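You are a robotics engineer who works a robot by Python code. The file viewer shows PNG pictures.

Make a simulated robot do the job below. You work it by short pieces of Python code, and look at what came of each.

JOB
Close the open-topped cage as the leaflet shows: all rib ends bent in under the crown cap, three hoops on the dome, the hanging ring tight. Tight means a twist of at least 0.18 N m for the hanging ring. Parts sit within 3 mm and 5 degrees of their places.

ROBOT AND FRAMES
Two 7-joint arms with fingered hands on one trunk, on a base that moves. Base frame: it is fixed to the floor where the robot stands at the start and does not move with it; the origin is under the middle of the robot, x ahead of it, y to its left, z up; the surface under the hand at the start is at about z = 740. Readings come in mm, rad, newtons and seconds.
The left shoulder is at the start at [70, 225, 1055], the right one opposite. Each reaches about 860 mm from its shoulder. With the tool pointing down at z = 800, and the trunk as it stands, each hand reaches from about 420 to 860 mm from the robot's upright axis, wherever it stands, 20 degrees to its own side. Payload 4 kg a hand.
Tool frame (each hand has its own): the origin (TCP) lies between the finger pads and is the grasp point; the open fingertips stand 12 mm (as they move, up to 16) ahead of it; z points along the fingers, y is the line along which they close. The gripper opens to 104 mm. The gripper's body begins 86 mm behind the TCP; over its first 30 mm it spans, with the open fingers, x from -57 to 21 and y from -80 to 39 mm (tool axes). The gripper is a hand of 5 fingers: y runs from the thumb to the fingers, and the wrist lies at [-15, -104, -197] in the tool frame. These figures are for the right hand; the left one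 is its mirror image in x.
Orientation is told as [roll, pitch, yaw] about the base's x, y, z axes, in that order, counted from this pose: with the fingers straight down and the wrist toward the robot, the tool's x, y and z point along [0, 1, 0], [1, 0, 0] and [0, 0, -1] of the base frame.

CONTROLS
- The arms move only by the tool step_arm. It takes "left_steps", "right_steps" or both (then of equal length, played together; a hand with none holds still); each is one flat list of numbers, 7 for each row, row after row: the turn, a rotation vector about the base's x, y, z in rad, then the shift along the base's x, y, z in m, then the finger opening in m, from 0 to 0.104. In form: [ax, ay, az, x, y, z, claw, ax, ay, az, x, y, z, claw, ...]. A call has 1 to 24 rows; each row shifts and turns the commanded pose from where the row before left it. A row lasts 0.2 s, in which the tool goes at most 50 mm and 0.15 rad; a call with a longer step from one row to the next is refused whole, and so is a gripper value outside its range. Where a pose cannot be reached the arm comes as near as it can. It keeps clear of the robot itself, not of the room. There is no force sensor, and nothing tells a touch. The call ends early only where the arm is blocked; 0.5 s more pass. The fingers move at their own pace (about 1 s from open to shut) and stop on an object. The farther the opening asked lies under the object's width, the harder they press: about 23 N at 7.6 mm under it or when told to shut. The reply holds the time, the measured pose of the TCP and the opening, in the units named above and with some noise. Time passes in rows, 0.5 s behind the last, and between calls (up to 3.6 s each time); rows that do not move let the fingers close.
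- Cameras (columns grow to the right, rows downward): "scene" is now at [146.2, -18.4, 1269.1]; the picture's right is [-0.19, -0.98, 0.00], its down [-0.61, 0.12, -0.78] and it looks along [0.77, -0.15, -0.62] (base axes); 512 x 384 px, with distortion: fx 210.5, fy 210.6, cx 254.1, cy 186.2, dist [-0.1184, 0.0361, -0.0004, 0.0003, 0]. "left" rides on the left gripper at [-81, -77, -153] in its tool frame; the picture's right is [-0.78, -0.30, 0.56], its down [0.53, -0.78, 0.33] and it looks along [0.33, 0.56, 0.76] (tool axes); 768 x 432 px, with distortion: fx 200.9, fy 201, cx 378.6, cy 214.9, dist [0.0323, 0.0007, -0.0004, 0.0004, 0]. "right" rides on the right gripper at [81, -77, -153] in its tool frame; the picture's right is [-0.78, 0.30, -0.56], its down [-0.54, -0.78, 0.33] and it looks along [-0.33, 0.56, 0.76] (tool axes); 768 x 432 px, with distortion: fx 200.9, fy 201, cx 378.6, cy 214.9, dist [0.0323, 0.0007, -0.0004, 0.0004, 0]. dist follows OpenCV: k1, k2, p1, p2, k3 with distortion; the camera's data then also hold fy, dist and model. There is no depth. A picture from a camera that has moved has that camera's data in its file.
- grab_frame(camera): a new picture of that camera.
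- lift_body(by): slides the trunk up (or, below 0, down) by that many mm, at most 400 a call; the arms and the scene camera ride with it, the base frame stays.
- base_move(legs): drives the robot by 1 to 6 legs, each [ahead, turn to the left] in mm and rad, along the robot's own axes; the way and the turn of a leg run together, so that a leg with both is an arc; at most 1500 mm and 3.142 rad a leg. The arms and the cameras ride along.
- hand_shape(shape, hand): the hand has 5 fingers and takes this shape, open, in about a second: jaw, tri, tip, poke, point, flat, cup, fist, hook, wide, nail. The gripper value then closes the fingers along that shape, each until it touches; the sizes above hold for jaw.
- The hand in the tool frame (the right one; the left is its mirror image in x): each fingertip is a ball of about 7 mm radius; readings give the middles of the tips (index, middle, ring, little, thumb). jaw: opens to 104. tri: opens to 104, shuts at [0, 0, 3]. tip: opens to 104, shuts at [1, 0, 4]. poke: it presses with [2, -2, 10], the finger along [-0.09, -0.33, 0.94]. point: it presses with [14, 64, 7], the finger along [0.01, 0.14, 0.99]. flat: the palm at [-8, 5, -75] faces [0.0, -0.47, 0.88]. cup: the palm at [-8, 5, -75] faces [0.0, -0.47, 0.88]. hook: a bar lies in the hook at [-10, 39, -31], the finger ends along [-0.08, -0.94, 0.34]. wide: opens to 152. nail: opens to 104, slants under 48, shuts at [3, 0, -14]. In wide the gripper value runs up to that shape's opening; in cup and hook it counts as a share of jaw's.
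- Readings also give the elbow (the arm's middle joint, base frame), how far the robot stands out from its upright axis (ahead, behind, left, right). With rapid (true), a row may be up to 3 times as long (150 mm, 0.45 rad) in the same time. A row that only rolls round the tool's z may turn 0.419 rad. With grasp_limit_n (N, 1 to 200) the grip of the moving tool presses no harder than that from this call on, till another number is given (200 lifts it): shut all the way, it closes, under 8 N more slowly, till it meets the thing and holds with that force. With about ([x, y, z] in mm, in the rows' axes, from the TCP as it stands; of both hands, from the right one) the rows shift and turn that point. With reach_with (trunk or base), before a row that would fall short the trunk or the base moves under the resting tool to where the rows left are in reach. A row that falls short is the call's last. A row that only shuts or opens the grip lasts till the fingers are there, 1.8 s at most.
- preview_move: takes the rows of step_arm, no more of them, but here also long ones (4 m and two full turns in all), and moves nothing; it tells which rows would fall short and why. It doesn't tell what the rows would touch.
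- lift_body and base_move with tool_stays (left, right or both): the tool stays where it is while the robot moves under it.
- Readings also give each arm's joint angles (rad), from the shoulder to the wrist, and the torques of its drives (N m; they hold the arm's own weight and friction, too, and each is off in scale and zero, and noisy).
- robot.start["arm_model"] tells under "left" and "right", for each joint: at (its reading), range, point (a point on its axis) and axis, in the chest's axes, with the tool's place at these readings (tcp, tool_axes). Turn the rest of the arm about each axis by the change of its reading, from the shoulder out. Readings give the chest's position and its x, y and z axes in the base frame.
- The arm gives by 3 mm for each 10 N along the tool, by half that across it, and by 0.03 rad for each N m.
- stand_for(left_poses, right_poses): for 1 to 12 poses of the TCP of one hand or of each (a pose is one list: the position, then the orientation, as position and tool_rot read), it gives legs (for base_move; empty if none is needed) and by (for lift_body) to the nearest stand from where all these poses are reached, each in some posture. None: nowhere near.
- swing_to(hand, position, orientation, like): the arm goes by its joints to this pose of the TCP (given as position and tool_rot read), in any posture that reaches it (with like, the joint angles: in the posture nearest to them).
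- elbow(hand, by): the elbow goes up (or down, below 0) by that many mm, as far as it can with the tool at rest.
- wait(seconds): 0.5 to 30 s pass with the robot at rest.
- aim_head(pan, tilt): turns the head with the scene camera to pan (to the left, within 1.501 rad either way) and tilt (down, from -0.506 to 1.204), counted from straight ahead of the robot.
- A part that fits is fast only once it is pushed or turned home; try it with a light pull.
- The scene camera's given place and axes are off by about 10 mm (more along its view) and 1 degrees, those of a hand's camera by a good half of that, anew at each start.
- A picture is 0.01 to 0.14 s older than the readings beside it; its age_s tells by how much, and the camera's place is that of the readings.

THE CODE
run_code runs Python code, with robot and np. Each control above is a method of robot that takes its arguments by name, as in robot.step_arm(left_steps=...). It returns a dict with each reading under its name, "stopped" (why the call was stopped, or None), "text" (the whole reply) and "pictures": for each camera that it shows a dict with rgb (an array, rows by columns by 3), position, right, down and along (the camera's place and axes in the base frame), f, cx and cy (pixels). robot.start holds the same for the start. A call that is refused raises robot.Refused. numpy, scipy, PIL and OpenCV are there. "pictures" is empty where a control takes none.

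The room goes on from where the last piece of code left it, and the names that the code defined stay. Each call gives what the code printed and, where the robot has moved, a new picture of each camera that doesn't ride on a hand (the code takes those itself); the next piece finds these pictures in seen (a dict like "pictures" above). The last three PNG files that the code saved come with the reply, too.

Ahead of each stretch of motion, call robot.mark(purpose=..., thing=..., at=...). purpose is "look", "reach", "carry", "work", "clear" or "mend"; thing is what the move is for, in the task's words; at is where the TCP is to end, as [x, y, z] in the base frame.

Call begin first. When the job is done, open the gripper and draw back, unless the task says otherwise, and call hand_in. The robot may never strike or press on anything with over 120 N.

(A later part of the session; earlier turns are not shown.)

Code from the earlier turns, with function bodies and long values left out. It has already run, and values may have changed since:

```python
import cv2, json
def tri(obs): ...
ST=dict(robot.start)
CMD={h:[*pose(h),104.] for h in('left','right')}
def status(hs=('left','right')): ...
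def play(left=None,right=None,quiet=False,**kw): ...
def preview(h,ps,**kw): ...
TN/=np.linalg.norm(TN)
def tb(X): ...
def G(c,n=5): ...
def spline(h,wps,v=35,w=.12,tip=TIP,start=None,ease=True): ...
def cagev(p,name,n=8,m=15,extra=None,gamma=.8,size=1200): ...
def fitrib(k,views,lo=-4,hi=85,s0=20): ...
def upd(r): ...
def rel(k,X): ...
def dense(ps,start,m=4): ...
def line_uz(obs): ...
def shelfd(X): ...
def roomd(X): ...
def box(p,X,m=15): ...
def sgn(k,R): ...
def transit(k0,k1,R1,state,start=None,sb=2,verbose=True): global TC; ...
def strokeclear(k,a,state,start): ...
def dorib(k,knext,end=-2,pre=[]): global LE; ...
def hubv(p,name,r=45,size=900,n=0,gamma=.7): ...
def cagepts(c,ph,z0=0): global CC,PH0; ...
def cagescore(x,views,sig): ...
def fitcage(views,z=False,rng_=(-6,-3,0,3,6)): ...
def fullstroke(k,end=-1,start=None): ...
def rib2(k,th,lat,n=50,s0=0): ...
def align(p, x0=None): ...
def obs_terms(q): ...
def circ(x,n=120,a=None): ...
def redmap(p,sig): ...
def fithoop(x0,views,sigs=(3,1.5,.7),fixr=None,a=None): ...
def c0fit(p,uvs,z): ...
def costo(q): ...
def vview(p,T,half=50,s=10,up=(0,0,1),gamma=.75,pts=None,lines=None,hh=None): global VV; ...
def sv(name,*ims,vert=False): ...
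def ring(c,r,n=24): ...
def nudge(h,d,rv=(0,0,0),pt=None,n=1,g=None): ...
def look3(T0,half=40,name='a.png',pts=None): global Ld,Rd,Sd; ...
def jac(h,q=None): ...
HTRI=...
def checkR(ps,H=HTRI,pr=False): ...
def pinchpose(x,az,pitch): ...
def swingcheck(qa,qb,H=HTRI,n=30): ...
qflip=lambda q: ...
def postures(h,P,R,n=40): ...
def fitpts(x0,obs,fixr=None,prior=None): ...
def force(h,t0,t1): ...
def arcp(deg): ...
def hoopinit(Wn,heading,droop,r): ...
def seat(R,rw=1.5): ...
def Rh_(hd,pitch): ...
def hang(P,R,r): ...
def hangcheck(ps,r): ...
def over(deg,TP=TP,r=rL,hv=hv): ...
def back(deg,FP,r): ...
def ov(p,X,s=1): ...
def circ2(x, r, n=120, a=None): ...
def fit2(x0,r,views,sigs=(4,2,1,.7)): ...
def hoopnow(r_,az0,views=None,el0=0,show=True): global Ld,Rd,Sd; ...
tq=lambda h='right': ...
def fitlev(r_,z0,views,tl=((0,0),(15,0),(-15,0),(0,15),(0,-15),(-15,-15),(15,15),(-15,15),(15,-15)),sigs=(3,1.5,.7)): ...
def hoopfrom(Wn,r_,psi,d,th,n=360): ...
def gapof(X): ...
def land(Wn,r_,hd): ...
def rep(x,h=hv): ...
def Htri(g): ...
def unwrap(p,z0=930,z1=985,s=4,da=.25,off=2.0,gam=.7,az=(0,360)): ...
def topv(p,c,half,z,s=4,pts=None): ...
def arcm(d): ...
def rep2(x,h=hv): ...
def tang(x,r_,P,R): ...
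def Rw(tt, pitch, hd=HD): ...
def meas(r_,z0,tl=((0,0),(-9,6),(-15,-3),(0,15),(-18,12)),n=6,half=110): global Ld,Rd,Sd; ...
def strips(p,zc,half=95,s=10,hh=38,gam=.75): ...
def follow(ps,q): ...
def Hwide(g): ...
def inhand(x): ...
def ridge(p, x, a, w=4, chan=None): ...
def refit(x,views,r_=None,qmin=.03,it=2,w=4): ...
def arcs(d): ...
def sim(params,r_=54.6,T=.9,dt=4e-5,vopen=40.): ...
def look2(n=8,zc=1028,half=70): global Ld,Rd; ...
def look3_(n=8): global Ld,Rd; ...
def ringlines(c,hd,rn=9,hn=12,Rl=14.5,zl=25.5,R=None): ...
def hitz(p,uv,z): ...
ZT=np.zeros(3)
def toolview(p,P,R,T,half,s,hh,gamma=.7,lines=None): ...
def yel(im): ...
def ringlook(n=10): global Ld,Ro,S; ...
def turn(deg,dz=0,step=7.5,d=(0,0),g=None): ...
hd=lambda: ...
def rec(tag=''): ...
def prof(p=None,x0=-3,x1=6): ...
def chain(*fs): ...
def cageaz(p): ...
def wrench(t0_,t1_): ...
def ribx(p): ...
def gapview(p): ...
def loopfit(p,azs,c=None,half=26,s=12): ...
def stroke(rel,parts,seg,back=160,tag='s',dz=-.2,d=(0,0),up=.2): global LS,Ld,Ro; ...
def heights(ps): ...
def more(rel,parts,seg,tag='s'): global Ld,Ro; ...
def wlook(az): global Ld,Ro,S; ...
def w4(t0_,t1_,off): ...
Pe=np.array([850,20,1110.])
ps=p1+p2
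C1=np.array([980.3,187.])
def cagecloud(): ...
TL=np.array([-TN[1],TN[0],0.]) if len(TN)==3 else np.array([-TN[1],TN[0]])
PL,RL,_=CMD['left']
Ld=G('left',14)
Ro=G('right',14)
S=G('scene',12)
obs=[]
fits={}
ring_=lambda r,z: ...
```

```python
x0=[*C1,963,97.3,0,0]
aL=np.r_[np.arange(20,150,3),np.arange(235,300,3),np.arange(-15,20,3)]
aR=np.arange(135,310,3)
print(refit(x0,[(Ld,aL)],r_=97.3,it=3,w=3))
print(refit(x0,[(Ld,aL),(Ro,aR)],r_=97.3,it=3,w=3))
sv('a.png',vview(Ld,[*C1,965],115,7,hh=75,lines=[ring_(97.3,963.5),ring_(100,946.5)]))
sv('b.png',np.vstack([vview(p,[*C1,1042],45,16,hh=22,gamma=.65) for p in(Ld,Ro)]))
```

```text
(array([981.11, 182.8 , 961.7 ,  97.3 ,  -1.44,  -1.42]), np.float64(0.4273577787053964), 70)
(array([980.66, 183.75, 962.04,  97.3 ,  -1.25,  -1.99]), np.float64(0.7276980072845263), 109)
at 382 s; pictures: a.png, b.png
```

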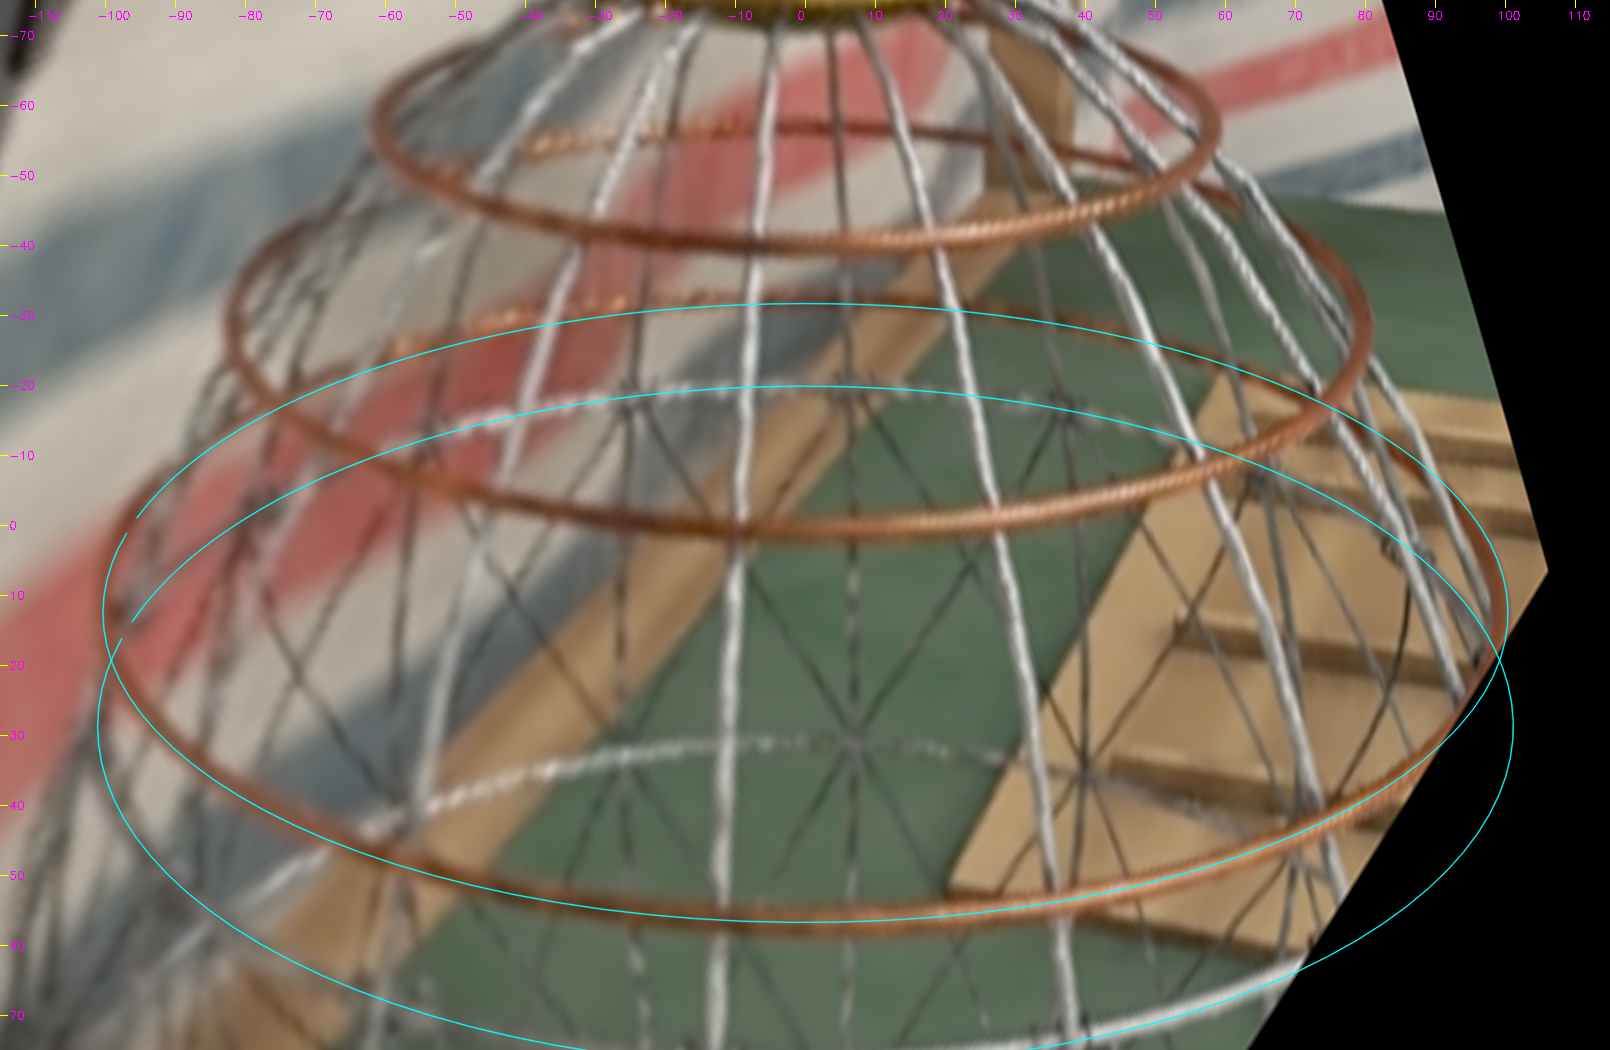

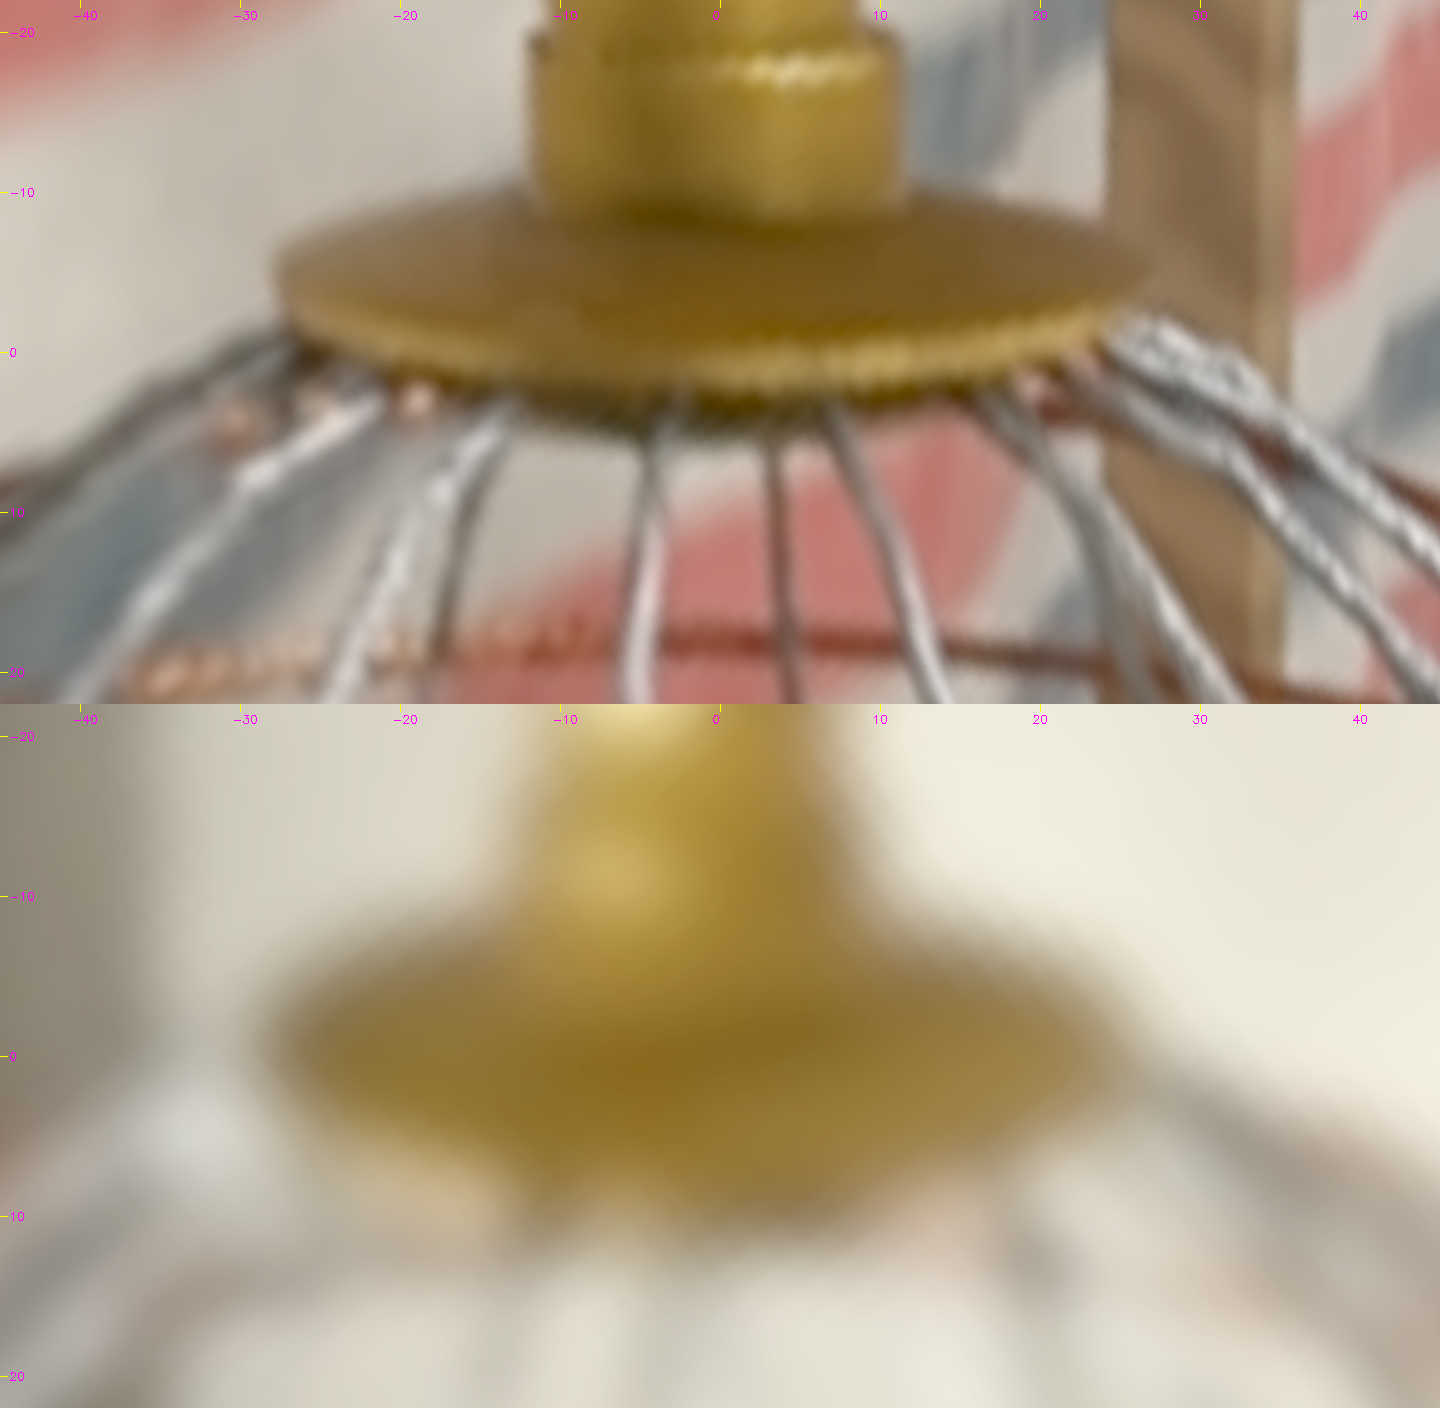

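```python
PL,RL,gl=CMD['left'];Pl2=PL+np.array([-150,45,30.])
psl=spline('left',[(Pl2,RL,104)],v=35,w=.12,tip=ZT)
HL=HTRI*np.array([-1,1,1,1]);HL=np.vstack([HL,[[0,70,0,10],[43,70,-15,10],[0,-62,0,10]]])
T_=cagecloud()
print([(round((roomd(P+HL[:,:3]@R.T)-HL[:,3]).min()),round((T_.query(P+HL[:,:3]@R.T)[0]-HL[:,3]).min())) for P,R,g in psl])
tx=preview('left',psl);print(tx[:120])
if 'every row is in reach' in tx:
    robot.mark(purpose='clear',thing='cage',at=[float(x) for x in Pl2])
    play(left=psl);upd(robot.hand_shape(shape='jaw',hand='left'));status()
    Le=G('left',12);S=G('scene',8)
    sv('a.png',vview(Le,[*C1,975],150,4,hh=150));sv('b.png',cv2.resize(S['rgb'],None,fx=2,fy=2,interpolation=cv2.INTER_CUBIC))
```

```text
[(119, 95), (113, 93), (111, 95), (96, 103), (87, 111), (83, 115)]
every row is in reach
left fingertips at the last pose, as now bent (base frame): [[970.0, 415.0, 1051.0], [917.0, 433.0
left [ 975.2  433.2 1112.1] [ 1.46  1.02 -1.71] g 0.0 err [-0.8 -2.2  1.3] [ 1.  0. -0.] q [ 1.32  0.83 -1.35  1.83  0.79 -0.85 -1.68]
left [ 975.7  433.1 1112.1] [ 1.46  1.02 -1.71] g 92.4 err [-0.3 -2.3  1.3] [ 1.  0. -0.] q [ 1.32  0.83 -1.35  1.82  0.79 -0.85 -1.68]
right [ 849.5   17.4 1113.3] [-0.01 -0.66  0.88] g 92.2 err [-0.5 -2.6  3.3] [-2. -4.  1.] q [ 0.89  1.3  -0.92  1.81  2.38 -0.52 -1.03]
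at 385 s; pictures: scene, a.png, b.png
```

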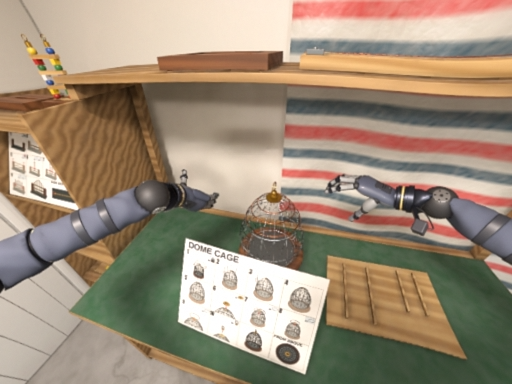

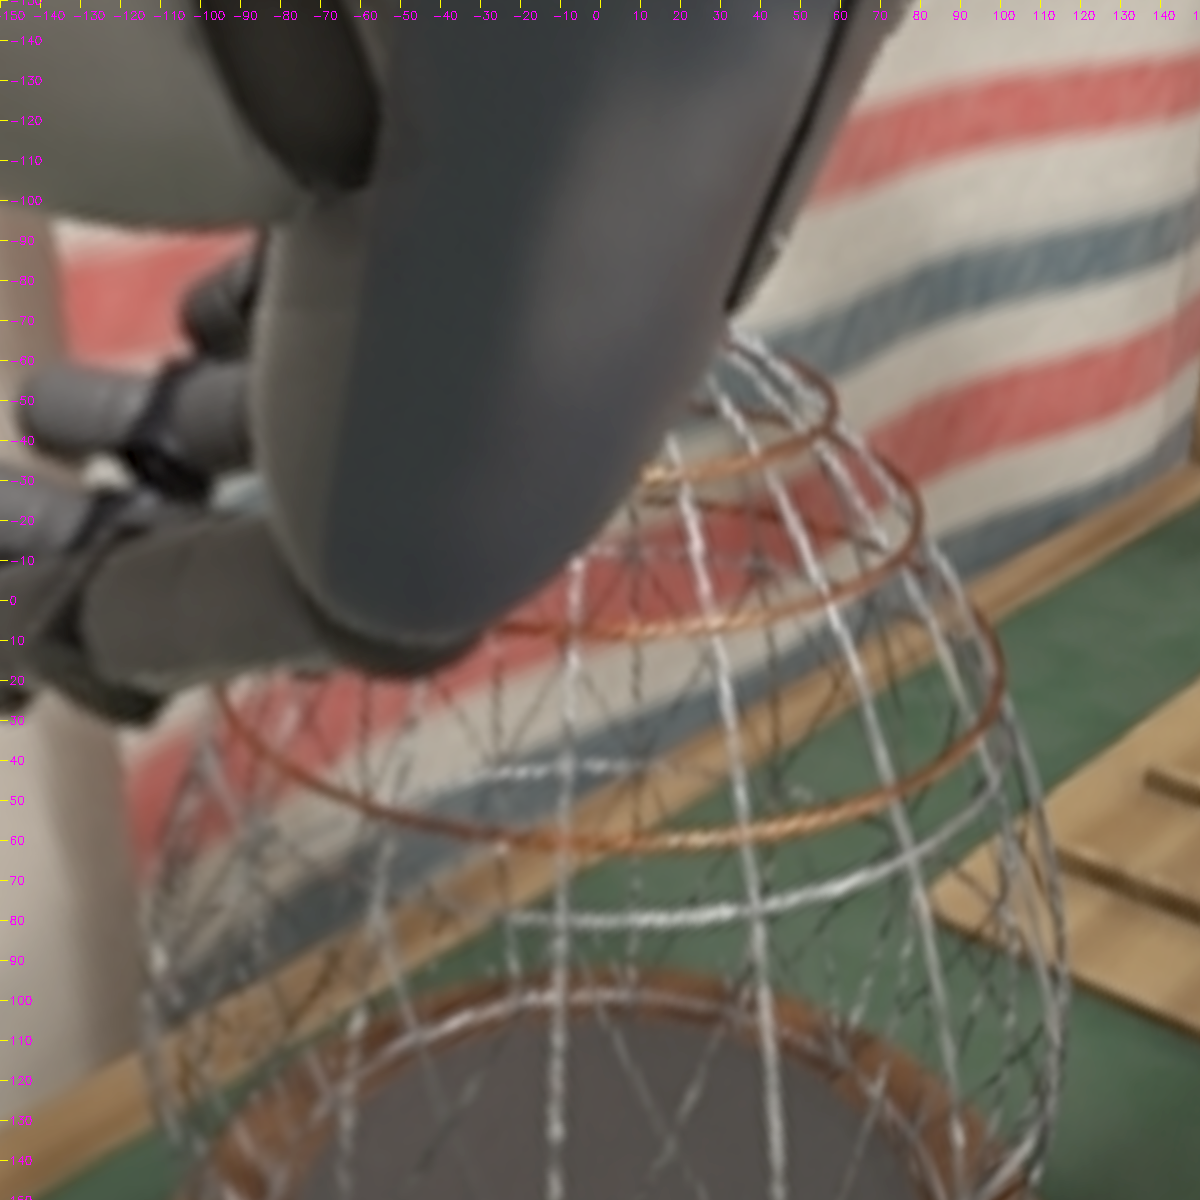

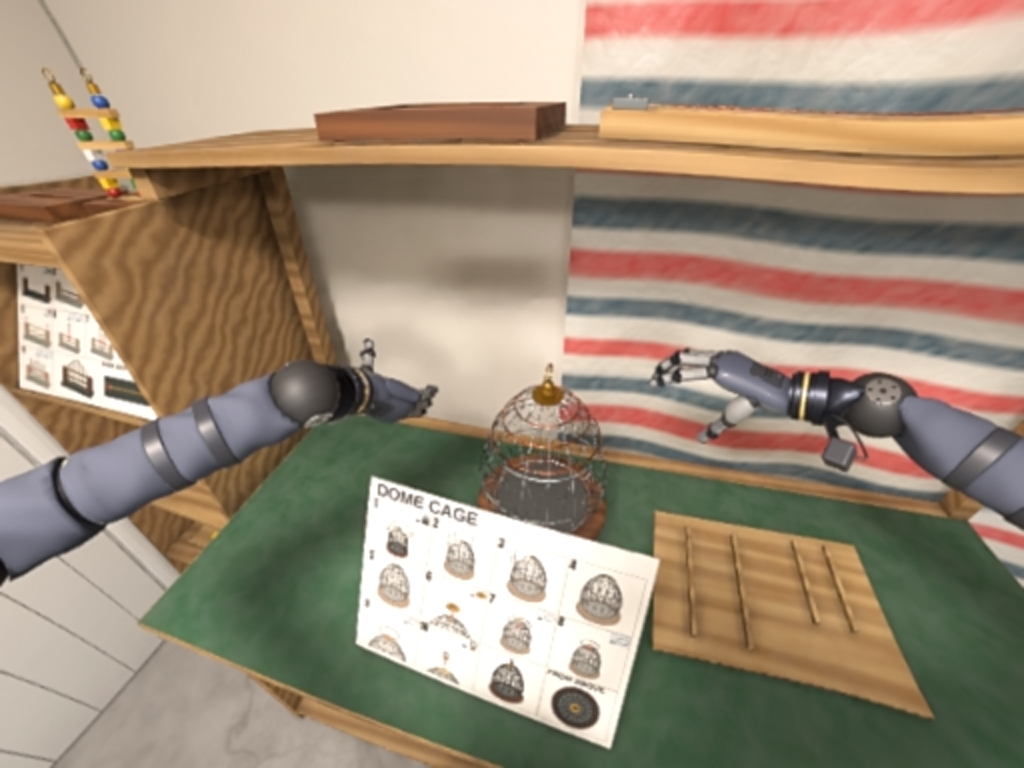

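Request:
hand_in()

```text
Handed in.
```

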